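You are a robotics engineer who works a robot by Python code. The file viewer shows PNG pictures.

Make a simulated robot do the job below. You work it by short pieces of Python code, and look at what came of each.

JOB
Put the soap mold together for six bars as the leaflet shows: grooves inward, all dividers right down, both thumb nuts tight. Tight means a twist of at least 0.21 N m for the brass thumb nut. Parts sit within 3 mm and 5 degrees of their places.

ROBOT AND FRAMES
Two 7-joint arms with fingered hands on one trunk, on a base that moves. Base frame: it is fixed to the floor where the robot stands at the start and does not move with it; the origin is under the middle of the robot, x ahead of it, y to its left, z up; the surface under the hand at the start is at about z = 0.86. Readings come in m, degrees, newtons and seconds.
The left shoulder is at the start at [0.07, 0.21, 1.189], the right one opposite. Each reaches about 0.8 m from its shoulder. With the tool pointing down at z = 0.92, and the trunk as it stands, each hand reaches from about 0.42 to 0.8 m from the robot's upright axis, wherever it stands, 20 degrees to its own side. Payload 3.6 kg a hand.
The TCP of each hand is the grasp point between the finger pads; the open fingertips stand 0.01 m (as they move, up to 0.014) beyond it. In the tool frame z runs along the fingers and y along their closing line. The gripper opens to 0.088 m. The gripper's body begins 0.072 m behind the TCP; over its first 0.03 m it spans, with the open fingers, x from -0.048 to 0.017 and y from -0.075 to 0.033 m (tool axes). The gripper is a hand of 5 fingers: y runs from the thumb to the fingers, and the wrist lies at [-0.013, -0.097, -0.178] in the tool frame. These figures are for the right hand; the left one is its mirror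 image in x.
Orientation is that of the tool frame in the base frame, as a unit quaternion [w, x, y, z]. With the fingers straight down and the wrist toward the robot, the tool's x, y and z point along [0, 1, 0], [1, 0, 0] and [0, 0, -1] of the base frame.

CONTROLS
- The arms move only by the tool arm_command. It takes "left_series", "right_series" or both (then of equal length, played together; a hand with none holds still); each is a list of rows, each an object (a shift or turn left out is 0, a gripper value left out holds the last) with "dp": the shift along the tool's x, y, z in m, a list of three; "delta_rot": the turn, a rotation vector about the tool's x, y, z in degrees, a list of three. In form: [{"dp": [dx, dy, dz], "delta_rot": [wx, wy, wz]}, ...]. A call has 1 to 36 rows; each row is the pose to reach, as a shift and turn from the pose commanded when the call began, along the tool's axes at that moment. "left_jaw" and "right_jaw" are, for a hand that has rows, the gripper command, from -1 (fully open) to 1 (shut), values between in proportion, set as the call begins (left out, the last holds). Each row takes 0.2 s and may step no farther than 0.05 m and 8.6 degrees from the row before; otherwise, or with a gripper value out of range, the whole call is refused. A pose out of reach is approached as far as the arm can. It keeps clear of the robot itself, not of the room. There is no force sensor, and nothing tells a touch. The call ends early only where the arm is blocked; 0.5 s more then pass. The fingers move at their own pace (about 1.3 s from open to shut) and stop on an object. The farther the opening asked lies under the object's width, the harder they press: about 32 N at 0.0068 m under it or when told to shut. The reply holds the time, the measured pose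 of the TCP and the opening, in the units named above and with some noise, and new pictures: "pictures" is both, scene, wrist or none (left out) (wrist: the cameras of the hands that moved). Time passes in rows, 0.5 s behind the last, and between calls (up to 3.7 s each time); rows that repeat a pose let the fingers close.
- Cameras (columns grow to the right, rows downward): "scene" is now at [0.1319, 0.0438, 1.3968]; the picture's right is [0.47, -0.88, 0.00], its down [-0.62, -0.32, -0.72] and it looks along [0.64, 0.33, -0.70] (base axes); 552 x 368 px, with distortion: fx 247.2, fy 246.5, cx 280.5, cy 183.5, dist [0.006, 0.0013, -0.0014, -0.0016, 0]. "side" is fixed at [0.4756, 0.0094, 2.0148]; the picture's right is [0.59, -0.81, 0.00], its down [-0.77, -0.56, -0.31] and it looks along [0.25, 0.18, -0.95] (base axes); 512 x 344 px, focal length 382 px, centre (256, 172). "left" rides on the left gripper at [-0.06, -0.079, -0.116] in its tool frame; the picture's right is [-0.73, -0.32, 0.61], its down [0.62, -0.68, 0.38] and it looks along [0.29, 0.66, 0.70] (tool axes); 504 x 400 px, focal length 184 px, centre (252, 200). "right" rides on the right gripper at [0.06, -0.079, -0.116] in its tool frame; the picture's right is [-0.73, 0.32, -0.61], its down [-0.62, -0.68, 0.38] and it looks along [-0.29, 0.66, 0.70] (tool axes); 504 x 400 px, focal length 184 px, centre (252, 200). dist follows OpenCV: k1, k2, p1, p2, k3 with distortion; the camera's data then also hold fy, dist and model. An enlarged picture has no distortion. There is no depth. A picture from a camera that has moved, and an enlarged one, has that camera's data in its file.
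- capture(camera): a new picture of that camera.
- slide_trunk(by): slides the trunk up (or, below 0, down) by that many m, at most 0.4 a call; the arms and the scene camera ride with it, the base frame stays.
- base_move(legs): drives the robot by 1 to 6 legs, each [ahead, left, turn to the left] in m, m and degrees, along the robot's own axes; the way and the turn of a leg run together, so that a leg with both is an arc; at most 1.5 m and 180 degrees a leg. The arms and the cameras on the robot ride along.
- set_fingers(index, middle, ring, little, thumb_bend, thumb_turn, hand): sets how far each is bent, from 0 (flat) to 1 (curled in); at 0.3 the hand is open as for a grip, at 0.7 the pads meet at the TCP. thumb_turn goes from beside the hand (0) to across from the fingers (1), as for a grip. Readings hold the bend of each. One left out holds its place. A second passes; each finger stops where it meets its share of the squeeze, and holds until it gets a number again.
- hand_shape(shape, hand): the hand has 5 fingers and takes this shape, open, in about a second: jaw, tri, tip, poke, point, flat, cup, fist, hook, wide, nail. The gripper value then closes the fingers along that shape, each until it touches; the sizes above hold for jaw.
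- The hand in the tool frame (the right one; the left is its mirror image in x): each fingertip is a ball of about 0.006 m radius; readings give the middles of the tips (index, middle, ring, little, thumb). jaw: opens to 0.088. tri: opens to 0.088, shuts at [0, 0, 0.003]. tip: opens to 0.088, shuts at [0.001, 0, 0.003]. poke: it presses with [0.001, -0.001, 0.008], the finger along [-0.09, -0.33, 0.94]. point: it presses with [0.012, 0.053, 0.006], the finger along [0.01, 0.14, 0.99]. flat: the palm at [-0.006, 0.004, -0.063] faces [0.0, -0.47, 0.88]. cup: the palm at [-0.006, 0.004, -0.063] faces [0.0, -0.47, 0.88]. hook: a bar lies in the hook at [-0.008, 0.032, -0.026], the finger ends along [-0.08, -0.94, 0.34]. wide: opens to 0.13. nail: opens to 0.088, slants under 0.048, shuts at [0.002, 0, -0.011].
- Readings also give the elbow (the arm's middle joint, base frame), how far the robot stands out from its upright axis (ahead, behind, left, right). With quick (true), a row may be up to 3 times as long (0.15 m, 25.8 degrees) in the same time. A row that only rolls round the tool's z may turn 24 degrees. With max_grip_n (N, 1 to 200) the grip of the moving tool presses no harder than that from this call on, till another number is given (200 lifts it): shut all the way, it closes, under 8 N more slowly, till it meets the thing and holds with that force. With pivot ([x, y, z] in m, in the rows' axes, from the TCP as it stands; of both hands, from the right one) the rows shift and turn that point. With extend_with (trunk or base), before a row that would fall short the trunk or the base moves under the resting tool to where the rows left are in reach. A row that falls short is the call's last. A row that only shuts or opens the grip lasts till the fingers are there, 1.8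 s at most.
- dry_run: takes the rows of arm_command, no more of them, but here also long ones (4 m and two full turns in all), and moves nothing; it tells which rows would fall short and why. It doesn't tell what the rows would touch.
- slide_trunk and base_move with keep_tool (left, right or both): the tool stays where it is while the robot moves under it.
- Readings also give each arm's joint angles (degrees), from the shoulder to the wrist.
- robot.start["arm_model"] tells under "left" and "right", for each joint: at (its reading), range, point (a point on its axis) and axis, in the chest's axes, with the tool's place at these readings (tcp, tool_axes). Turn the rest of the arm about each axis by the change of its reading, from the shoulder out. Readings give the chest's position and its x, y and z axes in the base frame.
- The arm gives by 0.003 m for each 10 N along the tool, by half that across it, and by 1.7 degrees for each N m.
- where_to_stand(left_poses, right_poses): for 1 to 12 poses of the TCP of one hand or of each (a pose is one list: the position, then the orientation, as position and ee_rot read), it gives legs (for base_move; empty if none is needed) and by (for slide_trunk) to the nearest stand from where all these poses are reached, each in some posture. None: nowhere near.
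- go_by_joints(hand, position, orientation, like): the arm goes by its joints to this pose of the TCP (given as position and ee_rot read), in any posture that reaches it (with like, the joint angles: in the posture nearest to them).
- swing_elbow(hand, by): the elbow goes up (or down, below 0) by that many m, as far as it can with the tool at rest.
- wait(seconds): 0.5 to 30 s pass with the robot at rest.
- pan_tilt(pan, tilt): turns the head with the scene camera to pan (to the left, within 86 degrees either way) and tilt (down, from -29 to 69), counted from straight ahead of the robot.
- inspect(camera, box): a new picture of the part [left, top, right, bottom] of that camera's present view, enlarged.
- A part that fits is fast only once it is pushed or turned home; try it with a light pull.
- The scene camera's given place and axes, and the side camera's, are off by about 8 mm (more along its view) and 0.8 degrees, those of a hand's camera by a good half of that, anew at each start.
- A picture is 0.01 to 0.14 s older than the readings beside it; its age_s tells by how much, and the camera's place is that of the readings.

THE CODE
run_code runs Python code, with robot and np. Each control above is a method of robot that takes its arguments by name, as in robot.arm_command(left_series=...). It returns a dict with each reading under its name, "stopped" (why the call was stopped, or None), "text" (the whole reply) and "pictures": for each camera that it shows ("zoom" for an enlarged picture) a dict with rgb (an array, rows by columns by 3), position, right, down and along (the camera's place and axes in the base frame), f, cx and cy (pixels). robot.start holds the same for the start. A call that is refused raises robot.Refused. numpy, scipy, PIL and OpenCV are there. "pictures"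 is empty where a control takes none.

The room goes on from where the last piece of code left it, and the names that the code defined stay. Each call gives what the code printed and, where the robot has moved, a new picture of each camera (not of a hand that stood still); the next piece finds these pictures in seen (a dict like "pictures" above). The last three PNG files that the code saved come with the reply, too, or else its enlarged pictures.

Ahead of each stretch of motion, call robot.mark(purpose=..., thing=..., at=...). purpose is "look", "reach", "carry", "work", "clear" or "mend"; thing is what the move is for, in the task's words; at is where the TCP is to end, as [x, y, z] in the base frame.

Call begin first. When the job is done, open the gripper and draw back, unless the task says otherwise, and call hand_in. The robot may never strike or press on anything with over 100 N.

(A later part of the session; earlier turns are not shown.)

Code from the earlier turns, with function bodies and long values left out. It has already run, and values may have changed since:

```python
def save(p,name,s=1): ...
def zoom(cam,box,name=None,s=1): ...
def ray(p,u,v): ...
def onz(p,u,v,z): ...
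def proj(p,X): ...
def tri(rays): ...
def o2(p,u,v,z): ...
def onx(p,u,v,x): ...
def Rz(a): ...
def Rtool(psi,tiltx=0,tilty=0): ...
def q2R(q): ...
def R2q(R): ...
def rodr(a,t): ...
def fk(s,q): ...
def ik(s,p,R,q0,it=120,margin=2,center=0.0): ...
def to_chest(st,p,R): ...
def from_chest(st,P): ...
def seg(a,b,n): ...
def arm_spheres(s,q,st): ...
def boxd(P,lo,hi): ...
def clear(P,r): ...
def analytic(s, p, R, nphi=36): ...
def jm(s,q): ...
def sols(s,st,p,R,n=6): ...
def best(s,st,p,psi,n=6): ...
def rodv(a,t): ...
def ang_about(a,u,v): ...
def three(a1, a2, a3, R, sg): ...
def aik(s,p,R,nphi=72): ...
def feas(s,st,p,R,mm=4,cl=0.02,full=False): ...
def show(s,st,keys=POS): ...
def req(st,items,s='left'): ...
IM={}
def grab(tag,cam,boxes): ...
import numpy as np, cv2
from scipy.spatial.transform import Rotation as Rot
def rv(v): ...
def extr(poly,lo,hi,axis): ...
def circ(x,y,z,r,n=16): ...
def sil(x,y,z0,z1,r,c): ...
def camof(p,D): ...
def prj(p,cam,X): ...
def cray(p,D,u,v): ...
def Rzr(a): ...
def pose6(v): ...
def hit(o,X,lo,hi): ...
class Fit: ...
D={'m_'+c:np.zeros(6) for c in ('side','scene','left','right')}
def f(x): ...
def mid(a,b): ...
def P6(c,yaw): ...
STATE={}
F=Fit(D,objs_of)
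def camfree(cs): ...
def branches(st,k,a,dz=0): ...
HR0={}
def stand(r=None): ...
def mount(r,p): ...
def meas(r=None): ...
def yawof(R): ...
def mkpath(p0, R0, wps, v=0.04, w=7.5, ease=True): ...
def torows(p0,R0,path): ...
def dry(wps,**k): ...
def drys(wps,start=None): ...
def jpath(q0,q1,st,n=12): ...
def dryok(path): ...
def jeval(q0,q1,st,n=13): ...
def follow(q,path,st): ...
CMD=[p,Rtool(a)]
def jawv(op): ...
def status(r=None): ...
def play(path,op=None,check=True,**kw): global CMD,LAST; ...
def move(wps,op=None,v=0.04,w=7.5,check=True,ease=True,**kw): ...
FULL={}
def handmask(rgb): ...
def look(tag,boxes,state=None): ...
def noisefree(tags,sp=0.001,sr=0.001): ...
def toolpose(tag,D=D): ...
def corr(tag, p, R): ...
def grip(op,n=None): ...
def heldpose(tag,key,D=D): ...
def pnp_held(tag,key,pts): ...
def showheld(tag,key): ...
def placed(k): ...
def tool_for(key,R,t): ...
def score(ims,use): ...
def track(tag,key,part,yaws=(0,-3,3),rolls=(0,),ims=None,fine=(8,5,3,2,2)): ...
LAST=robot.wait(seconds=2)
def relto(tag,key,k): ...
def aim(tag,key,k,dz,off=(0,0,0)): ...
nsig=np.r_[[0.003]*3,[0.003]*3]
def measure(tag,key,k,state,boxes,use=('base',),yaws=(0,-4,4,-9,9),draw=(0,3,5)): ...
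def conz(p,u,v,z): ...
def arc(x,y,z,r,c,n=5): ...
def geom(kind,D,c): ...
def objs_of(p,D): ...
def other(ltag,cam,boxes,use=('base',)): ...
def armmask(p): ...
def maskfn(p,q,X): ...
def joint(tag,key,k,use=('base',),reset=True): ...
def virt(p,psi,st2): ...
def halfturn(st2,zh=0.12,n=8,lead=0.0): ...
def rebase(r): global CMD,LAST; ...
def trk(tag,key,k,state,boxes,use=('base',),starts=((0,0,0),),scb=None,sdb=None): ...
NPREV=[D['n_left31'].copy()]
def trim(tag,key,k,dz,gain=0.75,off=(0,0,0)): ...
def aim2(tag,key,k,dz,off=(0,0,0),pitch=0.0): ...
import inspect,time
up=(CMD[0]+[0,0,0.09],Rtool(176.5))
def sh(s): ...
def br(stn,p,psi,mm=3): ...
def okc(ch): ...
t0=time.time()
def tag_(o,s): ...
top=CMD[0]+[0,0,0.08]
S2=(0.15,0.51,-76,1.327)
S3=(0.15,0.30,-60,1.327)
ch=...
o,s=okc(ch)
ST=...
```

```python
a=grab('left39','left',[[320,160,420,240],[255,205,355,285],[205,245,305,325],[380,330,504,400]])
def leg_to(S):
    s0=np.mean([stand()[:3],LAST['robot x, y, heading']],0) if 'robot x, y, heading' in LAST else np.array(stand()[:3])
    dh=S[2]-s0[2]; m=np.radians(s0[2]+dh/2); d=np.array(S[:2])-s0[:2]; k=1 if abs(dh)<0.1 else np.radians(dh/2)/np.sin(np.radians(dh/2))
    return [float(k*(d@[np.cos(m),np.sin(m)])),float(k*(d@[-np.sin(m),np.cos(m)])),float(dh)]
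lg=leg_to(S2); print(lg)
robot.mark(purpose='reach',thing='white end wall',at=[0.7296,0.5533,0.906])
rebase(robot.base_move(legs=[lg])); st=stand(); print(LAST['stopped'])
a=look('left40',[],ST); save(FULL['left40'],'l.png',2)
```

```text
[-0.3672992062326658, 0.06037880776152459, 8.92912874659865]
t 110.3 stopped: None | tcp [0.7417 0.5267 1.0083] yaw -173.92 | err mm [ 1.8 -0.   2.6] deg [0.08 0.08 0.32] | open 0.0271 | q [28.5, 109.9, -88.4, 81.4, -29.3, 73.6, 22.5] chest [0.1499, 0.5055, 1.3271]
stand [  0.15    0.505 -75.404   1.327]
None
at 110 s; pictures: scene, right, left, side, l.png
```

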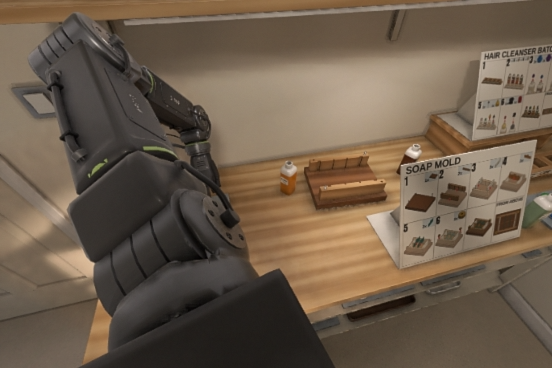

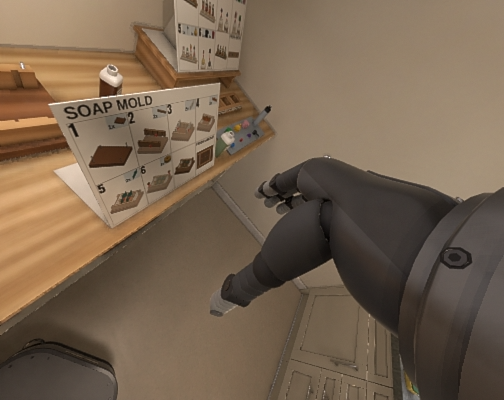

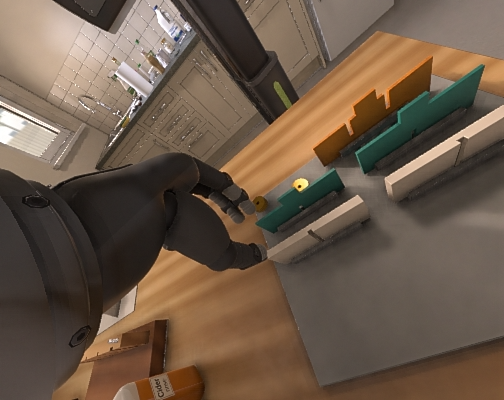

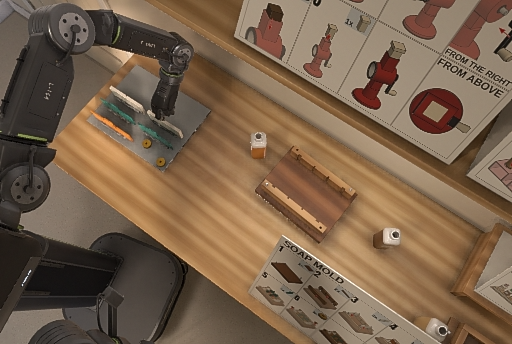

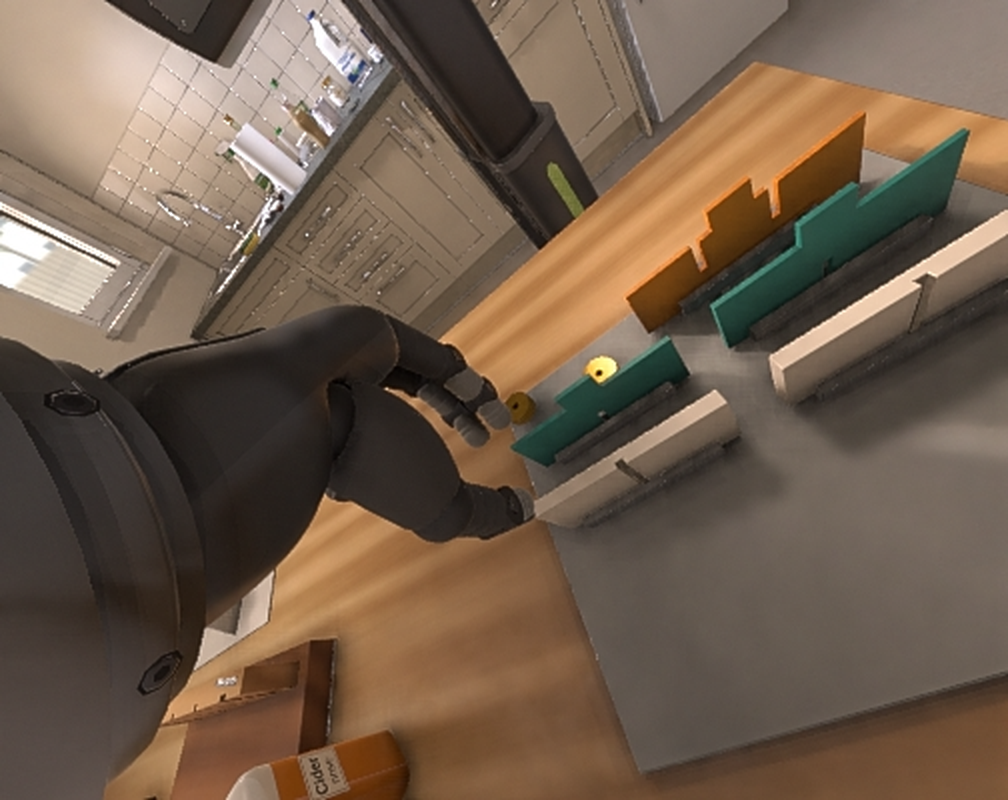

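```python
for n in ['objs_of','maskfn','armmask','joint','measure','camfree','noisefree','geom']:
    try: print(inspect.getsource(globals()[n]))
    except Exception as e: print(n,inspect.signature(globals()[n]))
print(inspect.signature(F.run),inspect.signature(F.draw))
a=grab('left40','left',[[255,180,381,280],[300,60,420,190],[380,50,504,200],[230,150,330,240]])
IM['side40']=[]; STATE['side40']=dict(ST); D['n_side40']=np.zeros(6)
z=grab('side40','side',[[250,140,335,197],[280,160,365,217],[265,190,350,247],[250,160,335,217]])
F.run(z+IM['left39'],{'n_left39':(np.zeros(6),nsig),'n_side40':(np.zeros(6),np.r_[[0.0004]*3,[0.0002]*3]),'in_R1':(None,np.r_[0.002,0.002,0.001,0.02,0.01,0.002]),'in_R2':(None,np.r_[0.002,0.002,0.001,0.02,0.01,0.002])},use=['base','R1','R2'],rads=(6,4,3,2,2))
print(D['in_R1'],D['in_R2'],D['n_left39'],D['n_side40']); print(F.sd)
F.draw(z[3],'a.png'); F.draw(z[1],'b.png'); F.draw(IM['left39'][1],'c.png')
```

```text
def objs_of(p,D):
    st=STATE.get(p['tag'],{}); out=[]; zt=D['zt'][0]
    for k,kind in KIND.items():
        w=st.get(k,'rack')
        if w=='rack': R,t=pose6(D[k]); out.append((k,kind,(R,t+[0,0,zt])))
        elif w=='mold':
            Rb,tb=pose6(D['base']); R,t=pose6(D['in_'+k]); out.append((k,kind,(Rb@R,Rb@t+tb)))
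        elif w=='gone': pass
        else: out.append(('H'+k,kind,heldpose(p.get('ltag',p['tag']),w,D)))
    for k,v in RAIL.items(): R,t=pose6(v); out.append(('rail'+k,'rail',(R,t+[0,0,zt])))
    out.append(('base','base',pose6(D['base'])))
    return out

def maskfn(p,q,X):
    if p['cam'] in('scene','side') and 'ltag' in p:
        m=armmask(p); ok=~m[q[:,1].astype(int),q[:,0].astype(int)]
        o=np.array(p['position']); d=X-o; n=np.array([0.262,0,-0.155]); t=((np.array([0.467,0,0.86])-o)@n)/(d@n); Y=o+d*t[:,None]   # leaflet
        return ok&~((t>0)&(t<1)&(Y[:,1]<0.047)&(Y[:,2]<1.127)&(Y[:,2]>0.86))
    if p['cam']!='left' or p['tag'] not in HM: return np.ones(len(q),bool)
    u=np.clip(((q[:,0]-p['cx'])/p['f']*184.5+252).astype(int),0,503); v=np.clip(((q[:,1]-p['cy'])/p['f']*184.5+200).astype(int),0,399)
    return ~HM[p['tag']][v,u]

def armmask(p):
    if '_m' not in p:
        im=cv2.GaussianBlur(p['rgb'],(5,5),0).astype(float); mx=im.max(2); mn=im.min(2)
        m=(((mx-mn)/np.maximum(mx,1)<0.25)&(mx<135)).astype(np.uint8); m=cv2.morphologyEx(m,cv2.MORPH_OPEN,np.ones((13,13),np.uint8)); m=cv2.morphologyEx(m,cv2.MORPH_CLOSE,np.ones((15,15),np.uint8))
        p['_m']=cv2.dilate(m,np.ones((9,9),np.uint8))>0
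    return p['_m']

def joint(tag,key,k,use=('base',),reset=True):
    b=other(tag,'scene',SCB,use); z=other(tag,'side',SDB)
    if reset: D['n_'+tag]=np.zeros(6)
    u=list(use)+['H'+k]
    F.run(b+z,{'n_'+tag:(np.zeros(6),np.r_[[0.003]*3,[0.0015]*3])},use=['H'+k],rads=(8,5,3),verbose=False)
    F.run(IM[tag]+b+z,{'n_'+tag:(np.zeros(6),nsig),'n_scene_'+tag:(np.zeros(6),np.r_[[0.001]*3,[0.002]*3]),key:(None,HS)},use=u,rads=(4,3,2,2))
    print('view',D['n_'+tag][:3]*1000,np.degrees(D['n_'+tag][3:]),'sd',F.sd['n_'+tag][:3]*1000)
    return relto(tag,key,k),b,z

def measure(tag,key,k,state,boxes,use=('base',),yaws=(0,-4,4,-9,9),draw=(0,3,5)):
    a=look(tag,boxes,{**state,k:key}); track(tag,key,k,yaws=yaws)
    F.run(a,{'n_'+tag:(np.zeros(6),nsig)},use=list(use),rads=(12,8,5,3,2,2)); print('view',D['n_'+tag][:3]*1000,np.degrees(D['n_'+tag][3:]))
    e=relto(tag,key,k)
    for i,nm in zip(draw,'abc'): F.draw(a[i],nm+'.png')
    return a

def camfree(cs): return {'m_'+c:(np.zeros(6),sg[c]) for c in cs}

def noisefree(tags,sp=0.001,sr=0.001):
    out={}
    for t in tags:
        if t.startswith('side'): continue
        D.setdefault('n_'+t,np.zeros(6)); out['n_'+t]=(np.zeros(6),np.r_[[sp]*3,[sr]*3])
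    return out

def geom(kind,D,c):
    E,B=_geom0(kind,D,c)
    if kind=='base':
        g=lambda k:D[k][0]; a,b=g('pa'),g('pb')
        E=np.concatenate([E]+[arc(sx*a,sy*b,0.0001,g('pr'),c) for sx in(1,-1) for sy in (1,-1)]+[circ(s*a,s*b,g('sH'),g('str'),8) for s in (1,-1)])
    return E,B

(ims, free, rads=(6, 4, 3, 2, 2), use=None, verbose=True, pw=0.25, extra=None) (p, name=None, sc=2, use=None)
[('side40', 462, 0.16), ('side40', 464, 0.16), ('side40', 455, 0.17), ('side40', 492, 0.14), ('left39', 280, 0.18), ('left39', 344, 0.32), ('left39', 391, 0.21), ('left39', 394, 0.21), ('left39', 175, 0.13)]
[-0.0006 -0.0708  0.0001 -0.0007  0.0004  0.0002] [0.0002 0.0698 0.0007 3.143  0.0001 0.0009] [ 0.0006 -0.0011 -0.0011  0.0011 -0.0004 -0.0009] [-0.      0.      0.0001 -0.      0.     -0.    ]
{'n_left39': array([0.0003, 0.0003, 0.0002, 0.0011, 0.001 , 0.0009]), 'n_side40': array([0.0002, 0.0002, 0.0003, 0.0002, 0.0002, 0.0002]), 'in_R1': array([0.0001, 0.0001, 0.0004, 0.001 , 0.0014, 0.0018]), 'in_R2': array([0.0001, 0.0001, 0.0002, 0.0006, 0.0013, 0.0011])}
at 110 s; pictures: a.png, b.png, c.png
```

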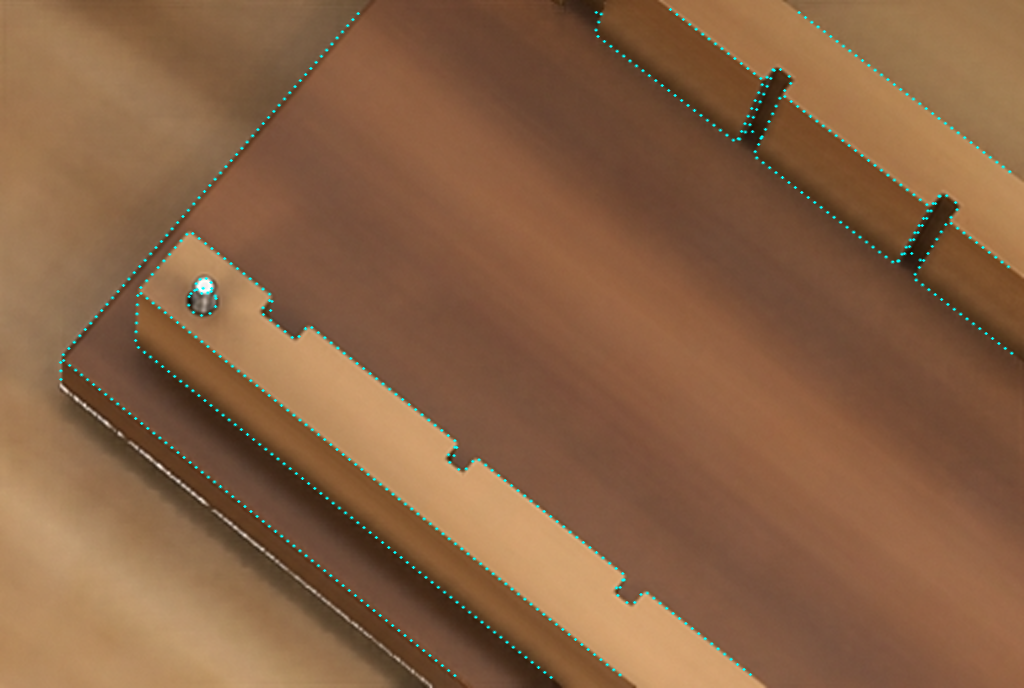

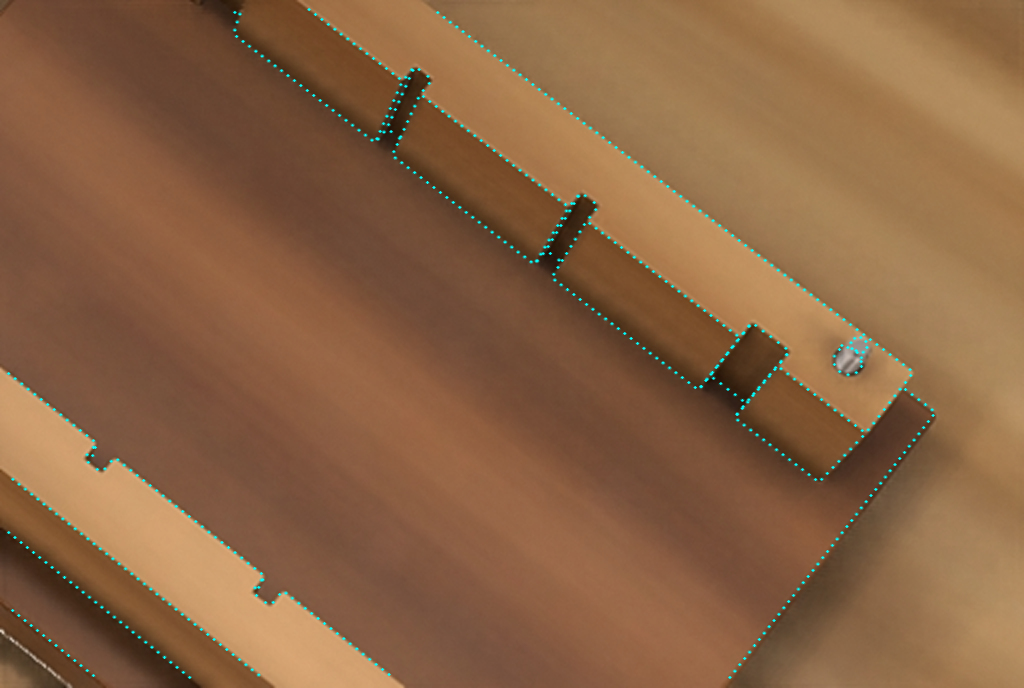

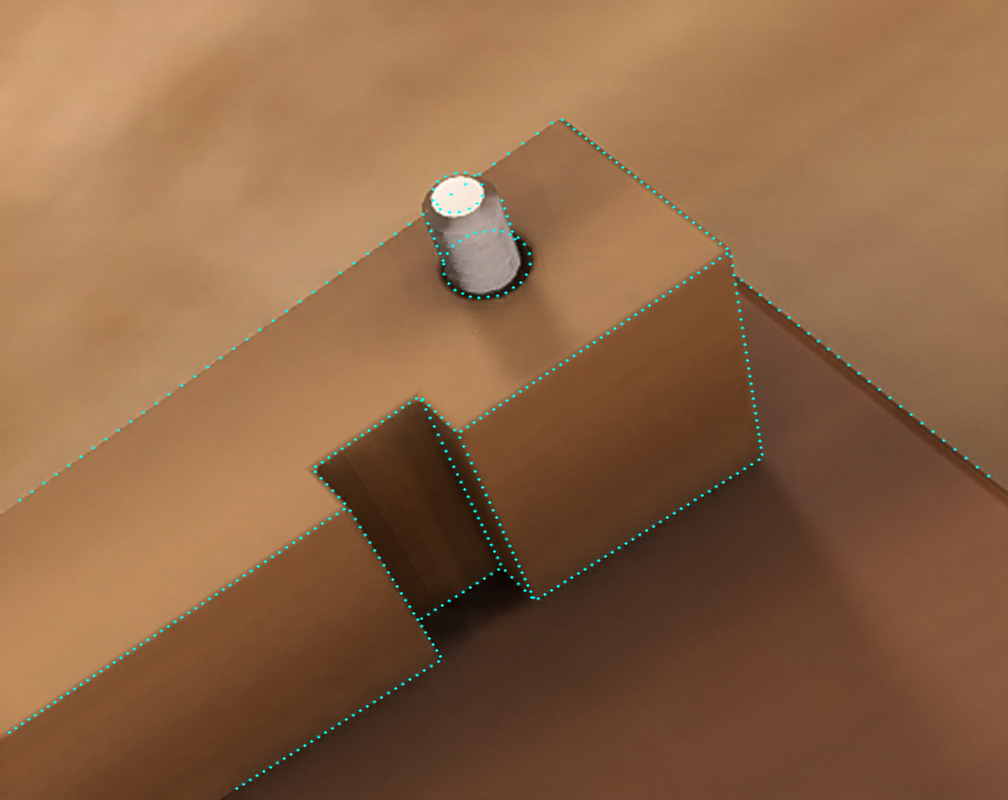

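```python
D['in_R1'][2]=0.0004; D['in_R2'][2]=0.0004; D['in_R1'][4:]=0; D['in_R2'][4:]=0
yo=-0.0064
D['in_W1']=np.array([0.0798,-0.0005,0.0004,np.pi/2+yo,0,0]); D['in_W2']=np.array([-0.0802,-0.0005,0.0004,-np.pi/2+yo,0,0])
D['in_G1']=np.array([0.0253,-0.0005,0.0004,np.pi/2+yo,0,0]); D['in_G2']=np.array([-0.0257,-0.0005,0.0004,np.pi/2+yo,0,0]); D['in_O']=np.array([-0.0002,-0.0005,0.0004,0,0,0])
a=IM['left40']
RK=['W1','W2','G1','G2','O']
F.run([FULL['left40']],{'n_left40':(np.zeros(6),nsig)},use=RK,rads=(6,4,3,2))
F.run(a,{'n_left40':(np.zeros(6),nsig)},use=RK+['N1','N2'],rads=(8,5,3,2,2))
print(D['n_left40'],toolpose('left40')[1],yawof(toolpose('left40')[0]),CMD[0])
F.draw(a[0],'a.png'); F.draw(a[1],'b.png')
```

```text
[('left40', 371, 0.15)]
[('left40', 427, 0.4), ('left40', 690, 0.24), ('left40', 777, 0.29), ('left40', 430, 0.42)]
[ 0.0026 -0.0021  0.0002  0.0006 -0.0031 -0.0008] [0.7437 0.529  1.0075] -173.83346767150377 [0.7408 0.5267 1.007 ]
at 110 s; pictures: a.png, b.png
```

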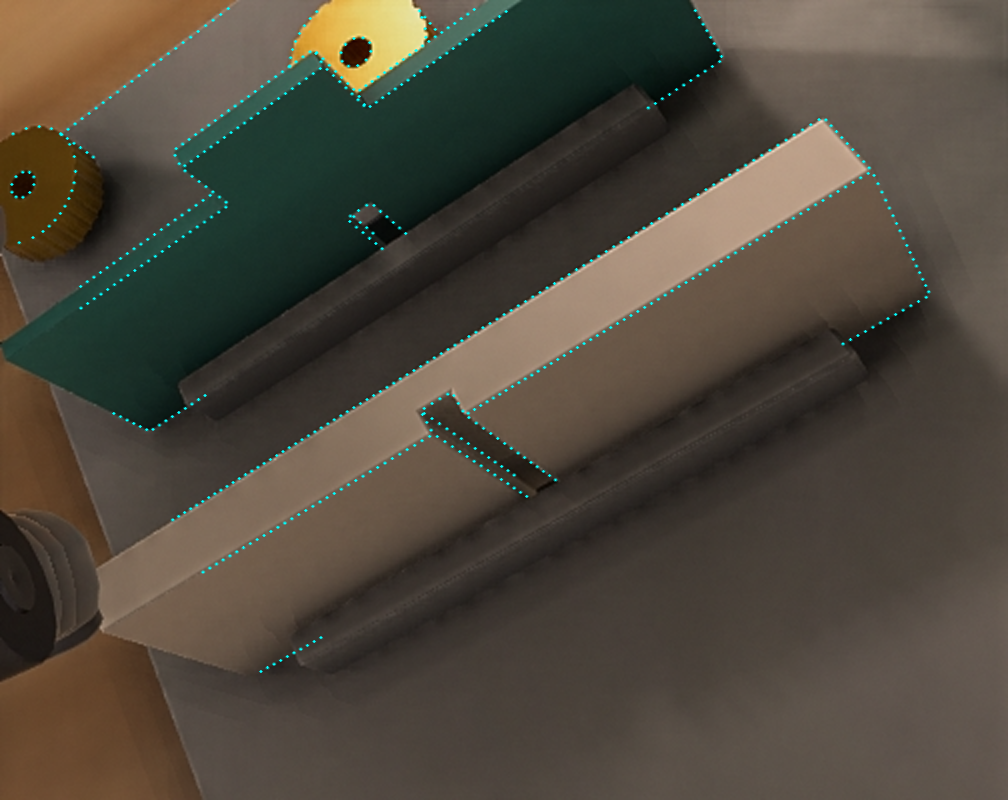

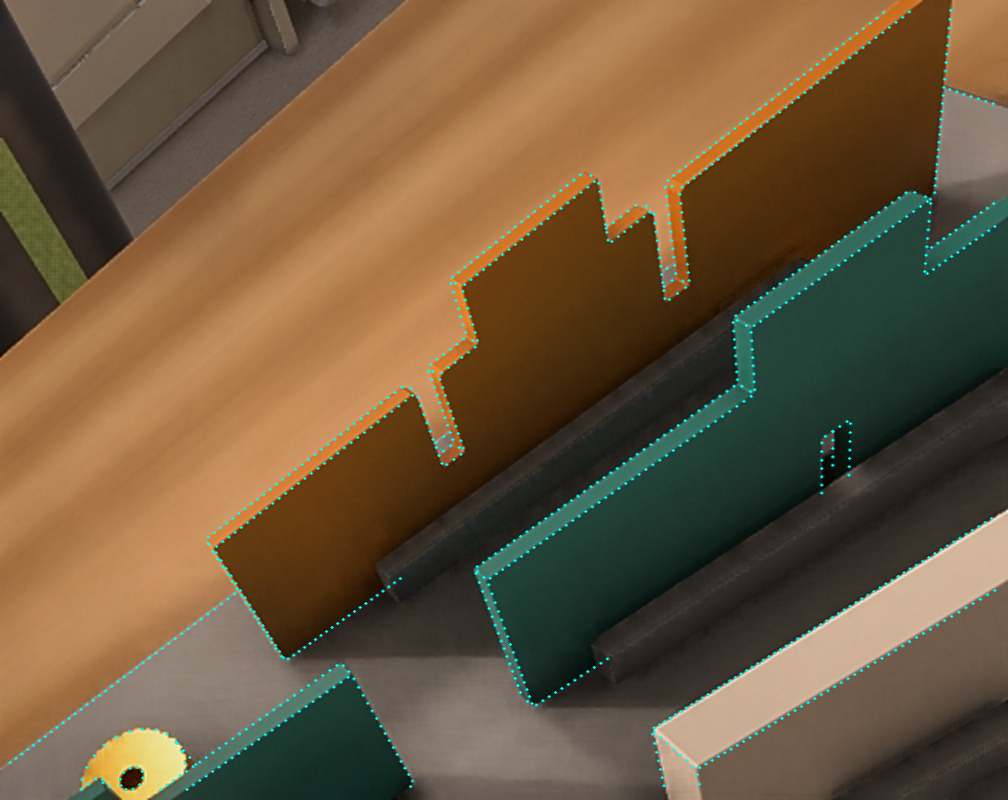

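```python
def rackpose(k):
    R,t=pose6(D[k]); return R,t+[0,0,D['zt'][0]]
HR0['h3']=np.diag([1.,-1,-1]); D['h3']=np.array([0,-0.0015,0.0335,0,0,0])
pg,Rg=tool_for('h3',*rackpose('W2')); print(pg,yawof(Rg))
pc,Rc=corr('left40',pg,Rg); print(pc,yawof(Rc))
robot.mark(purpose='reach',thing='white end wall',at=pg.tolist())
move([(pc+[0,0,0.045],Rc),(pc,Rc)],v=0.022)
EB=[[285,120,405,215],[225,165,345,260],[165,225,285,320]]
a=look('left41',EB+[[330,20,504,160]],ST); D['n_left41']=D['n_left40'].copy()
F.run([FULL['left41']],{'n_left41':(D['n_left40'].copy(),nsig)},use=RK,rads=(6,4,3,2))
F.run(a,{'n_left41':(D['n_left40'].copy(),nsig)},use=RK,rads=(8,5,3,2,2))
def intool(tag,k,H):
    Rt,tt=toolpose(tag); R,t=rackpose(k); e=np.r_[Rt.T@(t-tt),Rot.from_matrix(H.T@Rt.T@R).as_rotvec()]; print(k,'in tool mm',np.round(e[:3]*1000,2),'deg',np.round(np.degrees(e[3:]),2)); return e
e=intool('left41','W2',HR0['h3']); print(D['n_left41'],LAST['left_fingertips'])
F.draw(FULL['left41'],'a.png')
```

```text
[0.7281 0.5533 0.9037] -177.63593973752506
[0.7252 0.551  0.9031] -178.0474274066162
t 112.1 stopped: None | tcp [0.726  0.5534 0.9046] yaw -177.41 | err mm [0.8 2.4 1.5] deg [0.08 0.32 0.64] | open 0.0271 | q [26.1, 96.0, -100.0, 72.2, -23.0, 64.1, 10.0] chest [0.1507, 0.5054, 1.3272]
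[('left41', 436, 0.22)]
[('left41', 345, 0.52), ('left41', 112, 0.23), ('left41', 16, 1.05), ('left41', 533, 0.34)]
W2 in tool mm [ 2.17 -2.6  32.87] deg [ 0.5  -0.02 -0.22]
[ 0.0032 -0.001   0.0003  0.005  -0.0022 -0.002 ] [[-0.0067, 0.02, 0.0026], [0.0069, 0.0199, 0.0026], [0.0215, -0.0064, -0.0475], [0.0295, -0.0069, -0.0523], [0.0008, -0.021, 0.0023]]
at 112 s; pictures: scene, left, side, a.png
```

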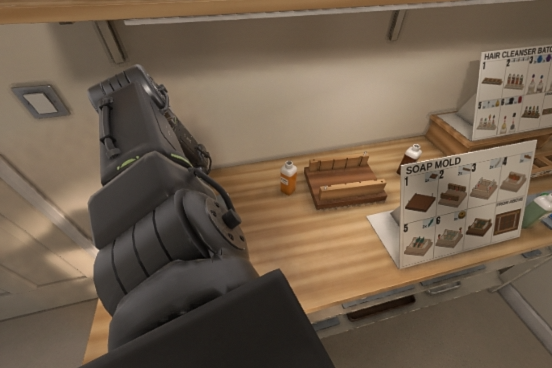

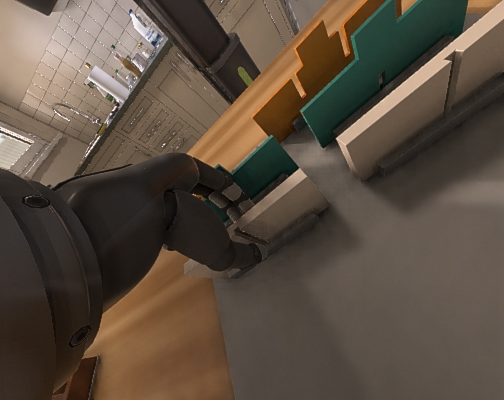

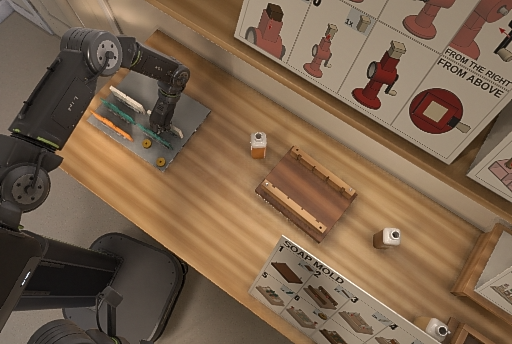

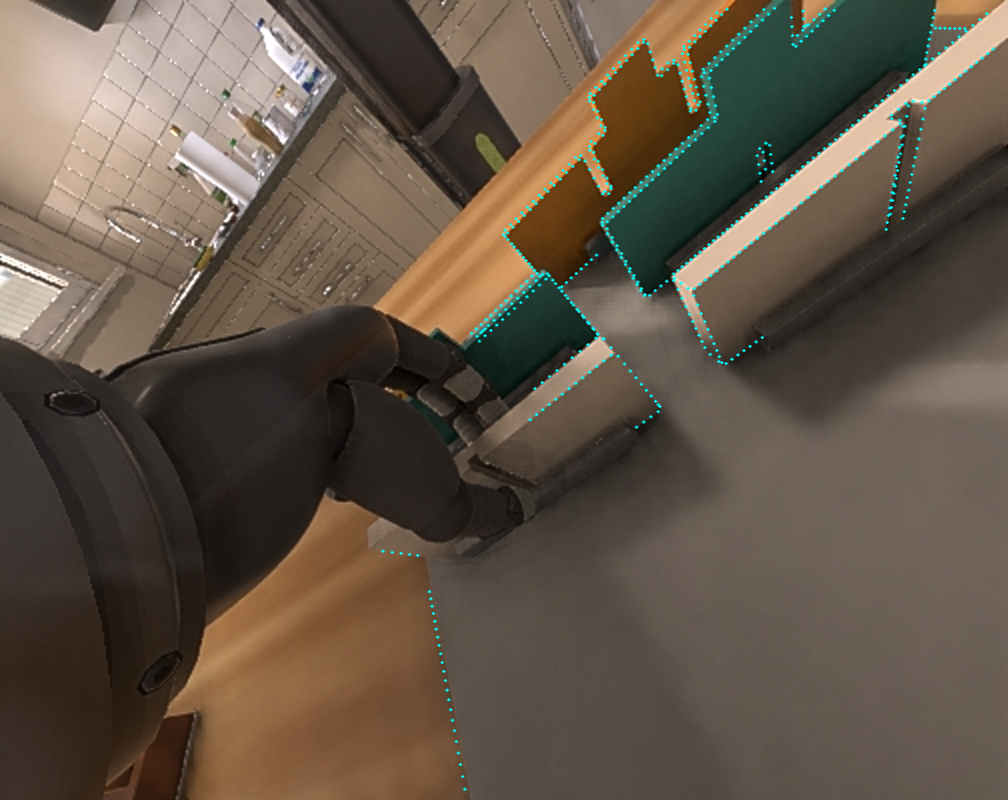

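```python
p1=CMD[0]+CMD[1]@np.array([0.0016,-0.001,0])
play([(p1,CMD[1])]*2,op=0.001,check=False); print(LAST['left_fingertips'],LAST['left_bend'])
a=look('left42',EB,ST); save(FULL['left42'],'l.png',2); save(a[1],'a.png'); save(a[2],'b.png')
```

```text
t 113.1 stopped: None | tcp [0.7258 0.5494 0.9034] yaw -177.41 | err mm [-0.4 -0.   0.3] deg [-0.    0.24  0.64] | open 0.0021 | q [26.2, 95.7, -99.6, 71.9, -23.4, 64.3, 10.5] chest [0.1506, 0.5055, 1.3272]
[[-0.0075, 0.0079, 0.0041], [0.0073, 0.0077, 0.0038], [0.0215, -0.0064, -0.0475], [0.0295, -0.0069, -0.0523], [-0.0004, -0.0097, 0.0031]] [0.67, 0.68, 0.95, 0.96, 0.68, 1.0]
at 113 s; pictures: scene, left, side, l.png, a.png, b.png
```

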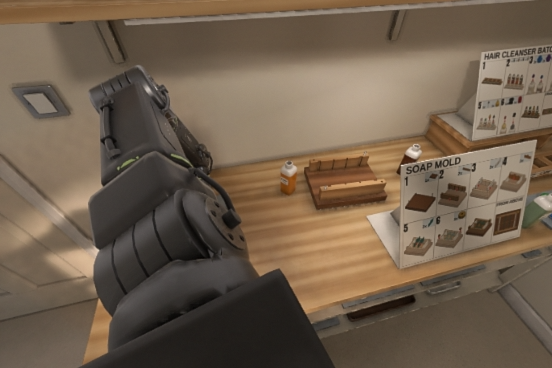

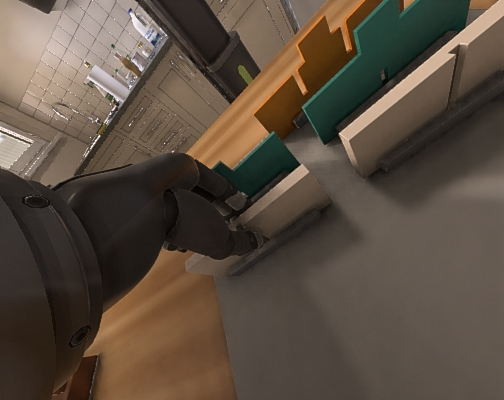

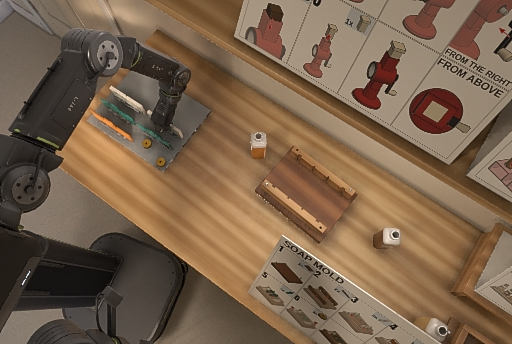

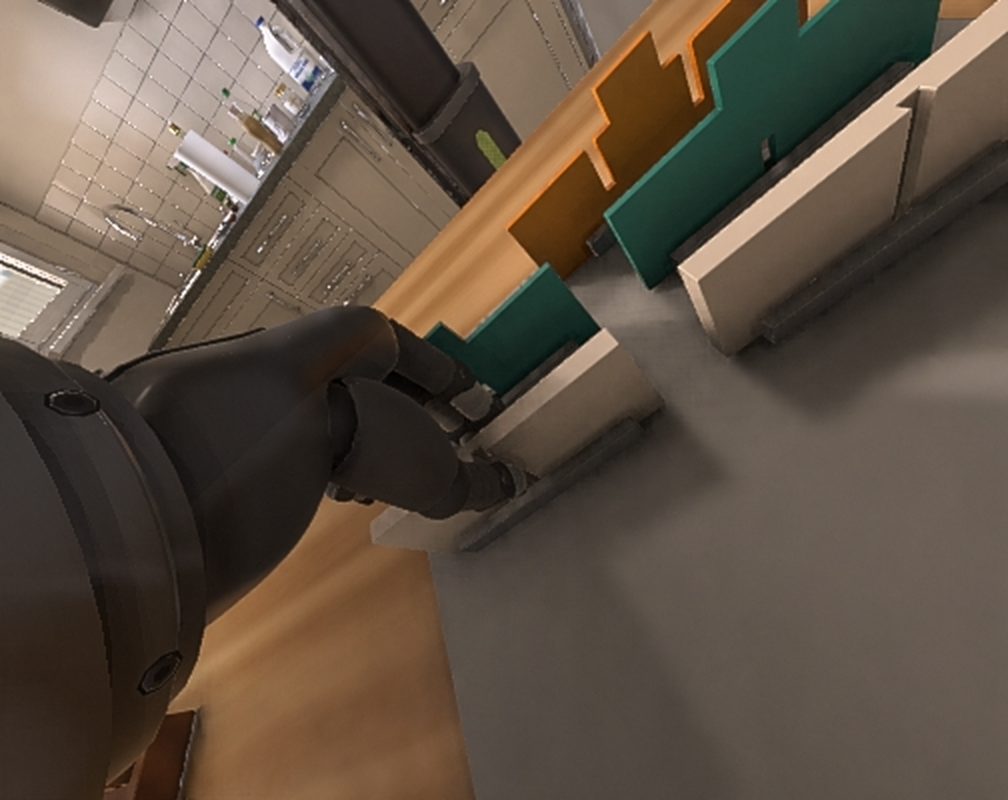

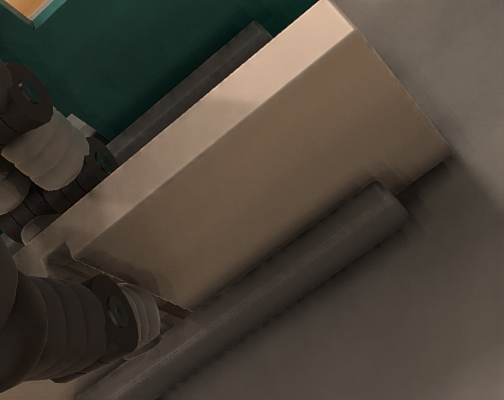

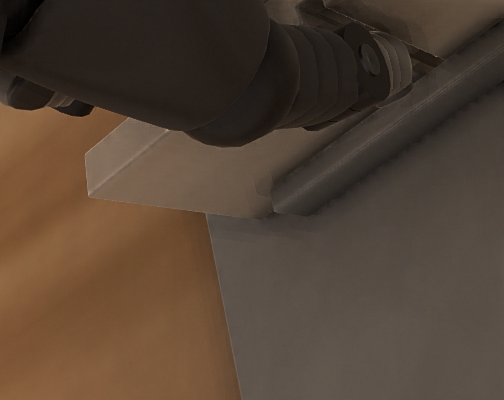

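```python
_hm0=handmask
PM=np.zeros((400,504),np.uint8); cv2.fillPoly(PM,[(np.array([(0,335),(100,370),(220,326),(345,302),(388,310),(472,363),(507,398),(484,432),(462,446),(492,448),(528,468),(523,497),(482,514),(440,524),(380,509),(335,507),(272,562),(217,627),(202,700),(112,800),(0,800)])/2).astype(np.int32)],1)
PM=cv2.dilate(PM,np.ones((3,3),np.uint8))>0
MASKMODE=['poly']
def handmask(rgb): return PM.copy() if MASKMODE[0]=='poly' else _hm0(rgb)
robot.mark(purpose='carry',thing='white end wall',at=[0.807,-0.018,0.926])
play([(CMD[0]+[0,0,0.003],CMD[1]),(CMD[0]+[0,0,0.006],CMD[1])],check=False); print(LAST['left_fingertips'],LAST['left_bend'])
EB=[[262,148,346,215],[225,180,309,247],[172,228,256,295]]
a=look('left43',EB,{**ST,'W2':'h3'}); D['h3']=np.array([0.0005,-0.001,0.034,0,0,0]); track('left43','h3','W2',yaws=(0,-3,3))
F.draw(a[0],'a.png'); F.draw(a[2],'b.png')
```

```text
t 114.2 stopped: None | tcp [0.7275 0.5499 0.9087] yaw -177.41 | err mm [ 1.3  0.5 -0.4] deg [-0.09  0.32  0.64] | open 0.0 | q [26.3, 96.8, -99.1, 72.7, -23.9, 64.7, 11.0] chest [0.1503, 0.5054, 1.3272]
[[-0.0077, 0.0051, 0.0022], [0.007, 0.0048, 0.0037], [0.0193, -0.0063, -0.0517], [0.0302, -0.0069, -0.0561], [-0.0006, -0.0066, 0.002]] [0.7, 0.7, 0.99, 1.0, 0.69, 1.0]
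[('left43', 159, 0.14), ('left43', 129, 0.17), ('left43', 105, 0.4)]
h3 in tool mm [ 0.28 -2.16 31.77] deg [ 0.34 -1.75 -0.23] | world [0.7313 0.5493 0.8775] yaw -87.54 up [-0.0038  0.032   0.9995]
at 114 s; pictures: scene, left, side, a.png, b.png
```

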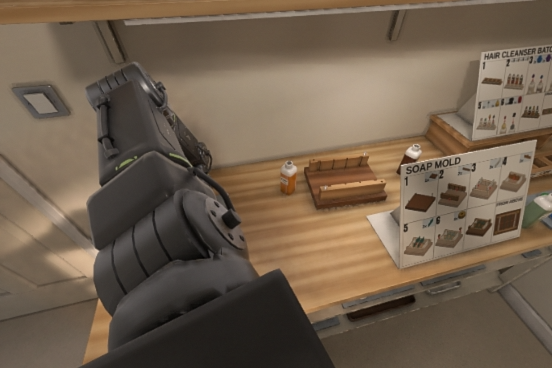

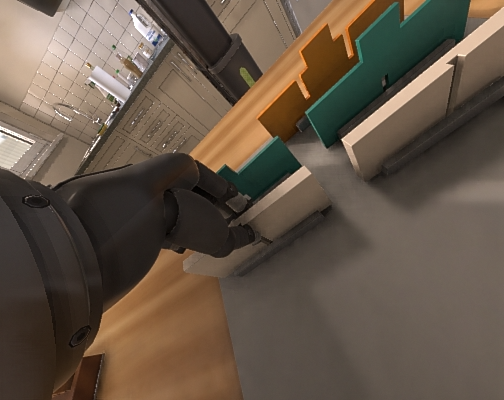

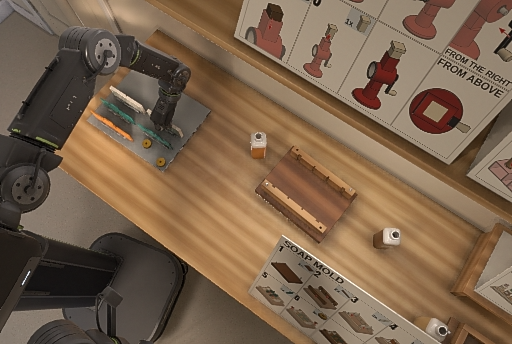

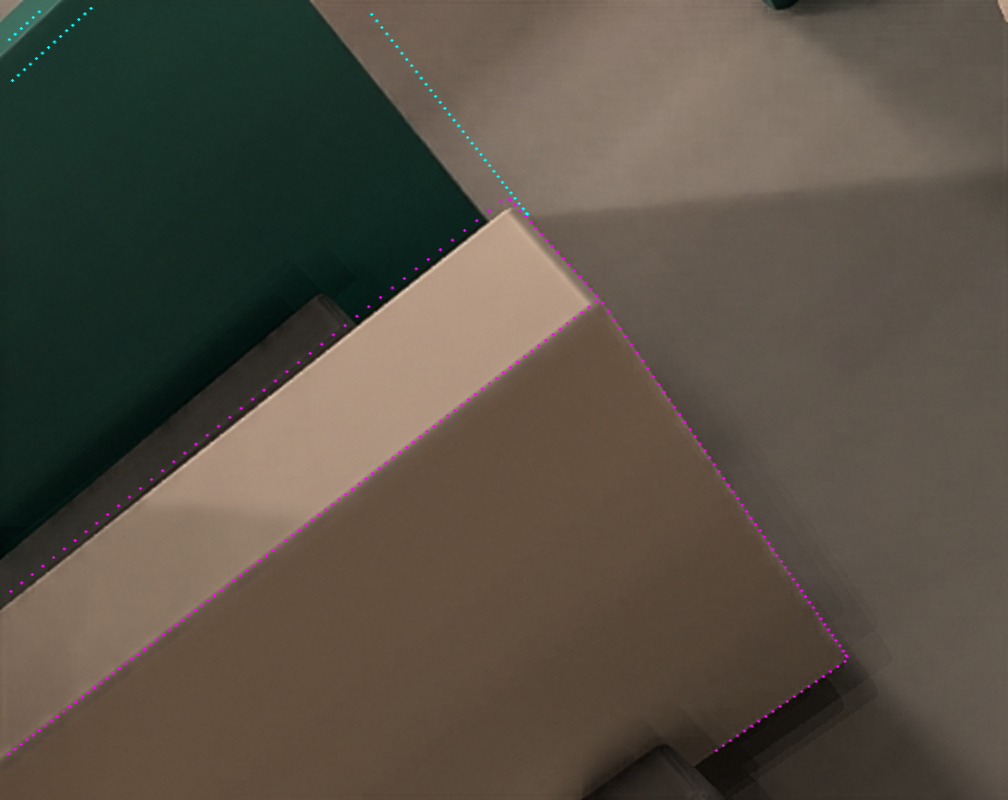

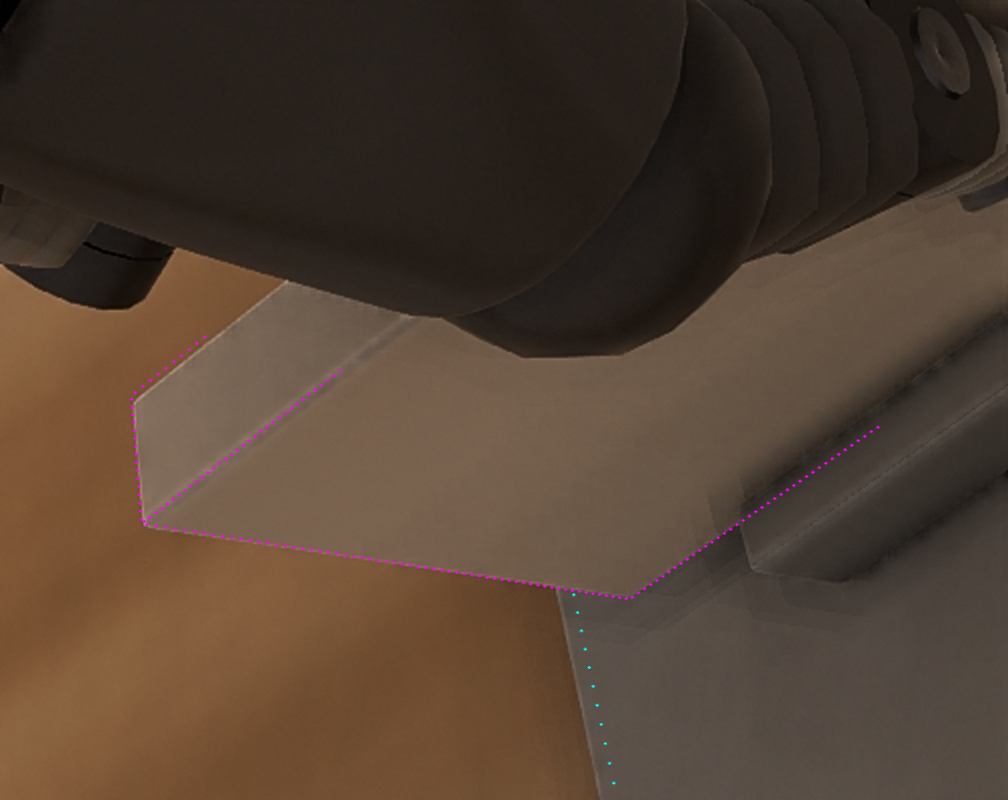

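```python
st=stand(); u1=CMD[0]+[0,0,0.05]; u2=CMD[0]+[0.02,-0.03,0.13]
ch=[(u1,CMD[1]),(u2,Rtool(-172)),virt([0.76,0.25,1.055],-125,S3),virt([0.807,-0.018,1.02],-93.6,S3),virt([0.807,-0.018,0.926],-93.6,S3),virt([0.807,-0.018,1.04],-93.6,S3),virt((0.74,0.40,1.06),-60,S3),virt([0.723,0.709,0.98],2.4,S3),virt([0.723,0.709,0.905],2.4,S3),virt([0.723,0.709,0.98],2.4,S3),virt((0.74,0.40,1.06),-60,S3),virt([0.817,0.141,1.04],-93.6,S3),virt([0.817,0.141,0.926],-93.6,S3)]
o,s=okc(ch); print(s)
if o and move([(u1,CMD[1]),(u2,Rtool(-172))],v=0.028):
    lg=leg_to(S3); print(lg)
    rebase(robot.base_move(legs=[lg])); st=stand(); print(LAST['stopped'],LAST['left_fingertips'])
    a=look('left44',EB,{**ST,'W2':'h3'}); track('left44','h3','W2',yaws=(0,-3,3))
```

```text
every row is in reach
t 116.0 stopped: None | tcp [0.7453 0.5198 1.0391] yaw -171.65 | err mm [-0.9  0.4 -0. ] deg [0.08 0.09 0.35] | open 0.0 | q [28.0, 113.7, -84.6, 83.0, -28.6, 76.6, 25.9] chest [0.1501, 0.5055, 1.3264]
[0.19123388890483034, -0.0743982053713198, 15.29908430047307]
t 117.9 stopped: None | tcp [0.7227 0.4771 1.0384] yaw -156.33 | err mm [ 0.4 -1.3 -0. ] deg [-0.29  0.19  0.35] | open 0.0 | q [28.0, 113.7, -84.8, 83.0, -28.5, 76.6, 25.7] chest [0.151, 0.3075, 1.3257]
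stand [  0.151   0.308 -60.079   1.326]
None [[-0.007, 0.0052, 0.0027], [0.0066, 0.0068, 0.0033], [0.0211, -0.0039, -0.056], [0.0314, -0.0054, -0.0587], [0.0009, -0.007, 0.0021]]
[('left44', 142, 0.14), ('left44', 170, 0.17), ('left44', 137, 0.39)]
h3 in tool mm [ 0.89 -3.72 31.78] deg [ 3.12 -1.58 -2.23] | world [0.729  0.4772 1.0065] yaw -68.58 up [-0.0585  0.0079  0.9983]
at 118 s; pictures: scene, right, left, side, 760_zoom.png, 761_zoom.png, 762_zoom.png
```

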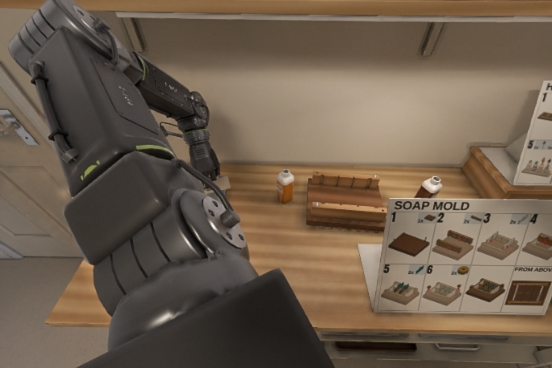

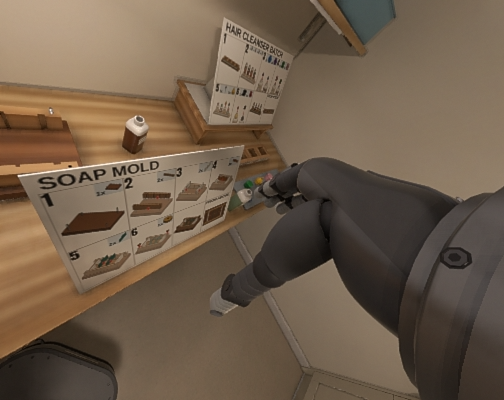

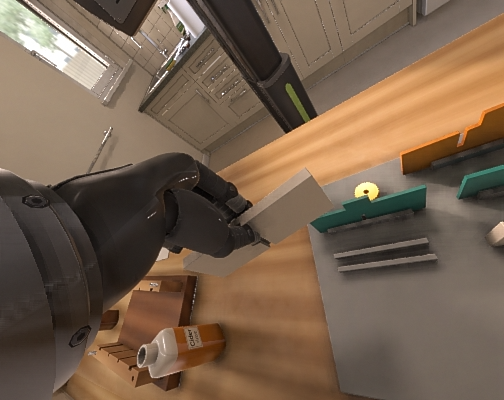

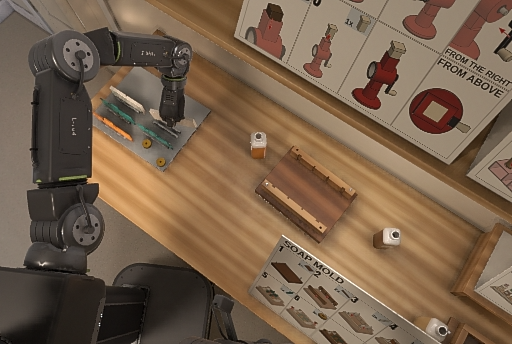

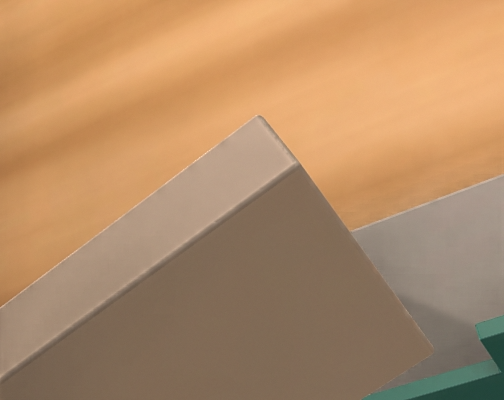

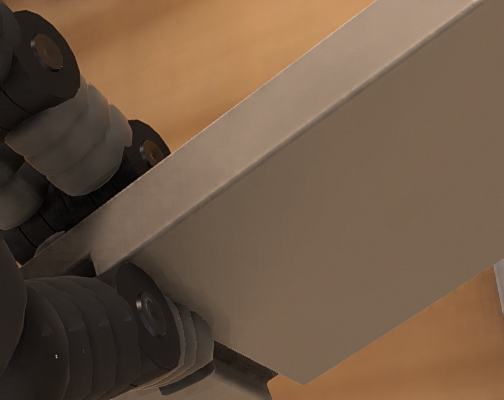

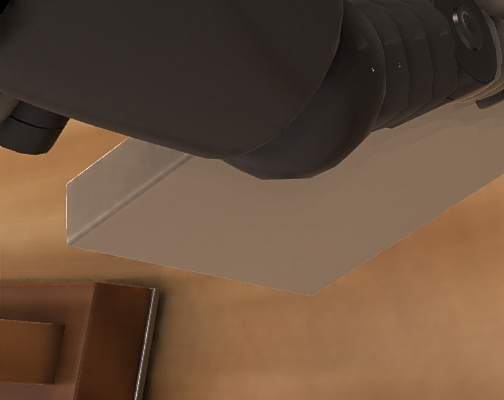

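```python
D['n_left44']=np.array([0.002,-0.0015,0,0,0,0.])
pc,Rc=aim('left44','h3','W2',0.062); print(pc,yawof(Rc))
wps=[([0.745,0.26,1.05],Rtool(-128)),(pc+[-0.005,0.03,0.04],Rc),(pc,Rc)]
path=mkpath(*CMD,wps,v=0.04,w=7); print(len(path),dryok(path))
if play(path):
    NPREV[0]=np.zeros(6)
    a=look('left45',EB,{**ST,'W2':'h3'}); save(FULL['left45'],'l.png',2)
```

```text
[ 0.8057 -0.0212  0.9871] -92.05253470224837
15 every row is in reach
t 122.5 stopped: None | tcp [ 0.8084 -0.0244  0.9894] yaw -91.67 | err mm [ 2.7 -3.2  2.3] deg [0.01 0.28 0.37] | open 0.0 | q [50.3, 51.2, -47.9, 55.7, -85.9, 53.8, 134.9] chest [0.1522, 0.3014, 1.3263]
at 123 s; pictures: scene, right, left, side, l.png
```

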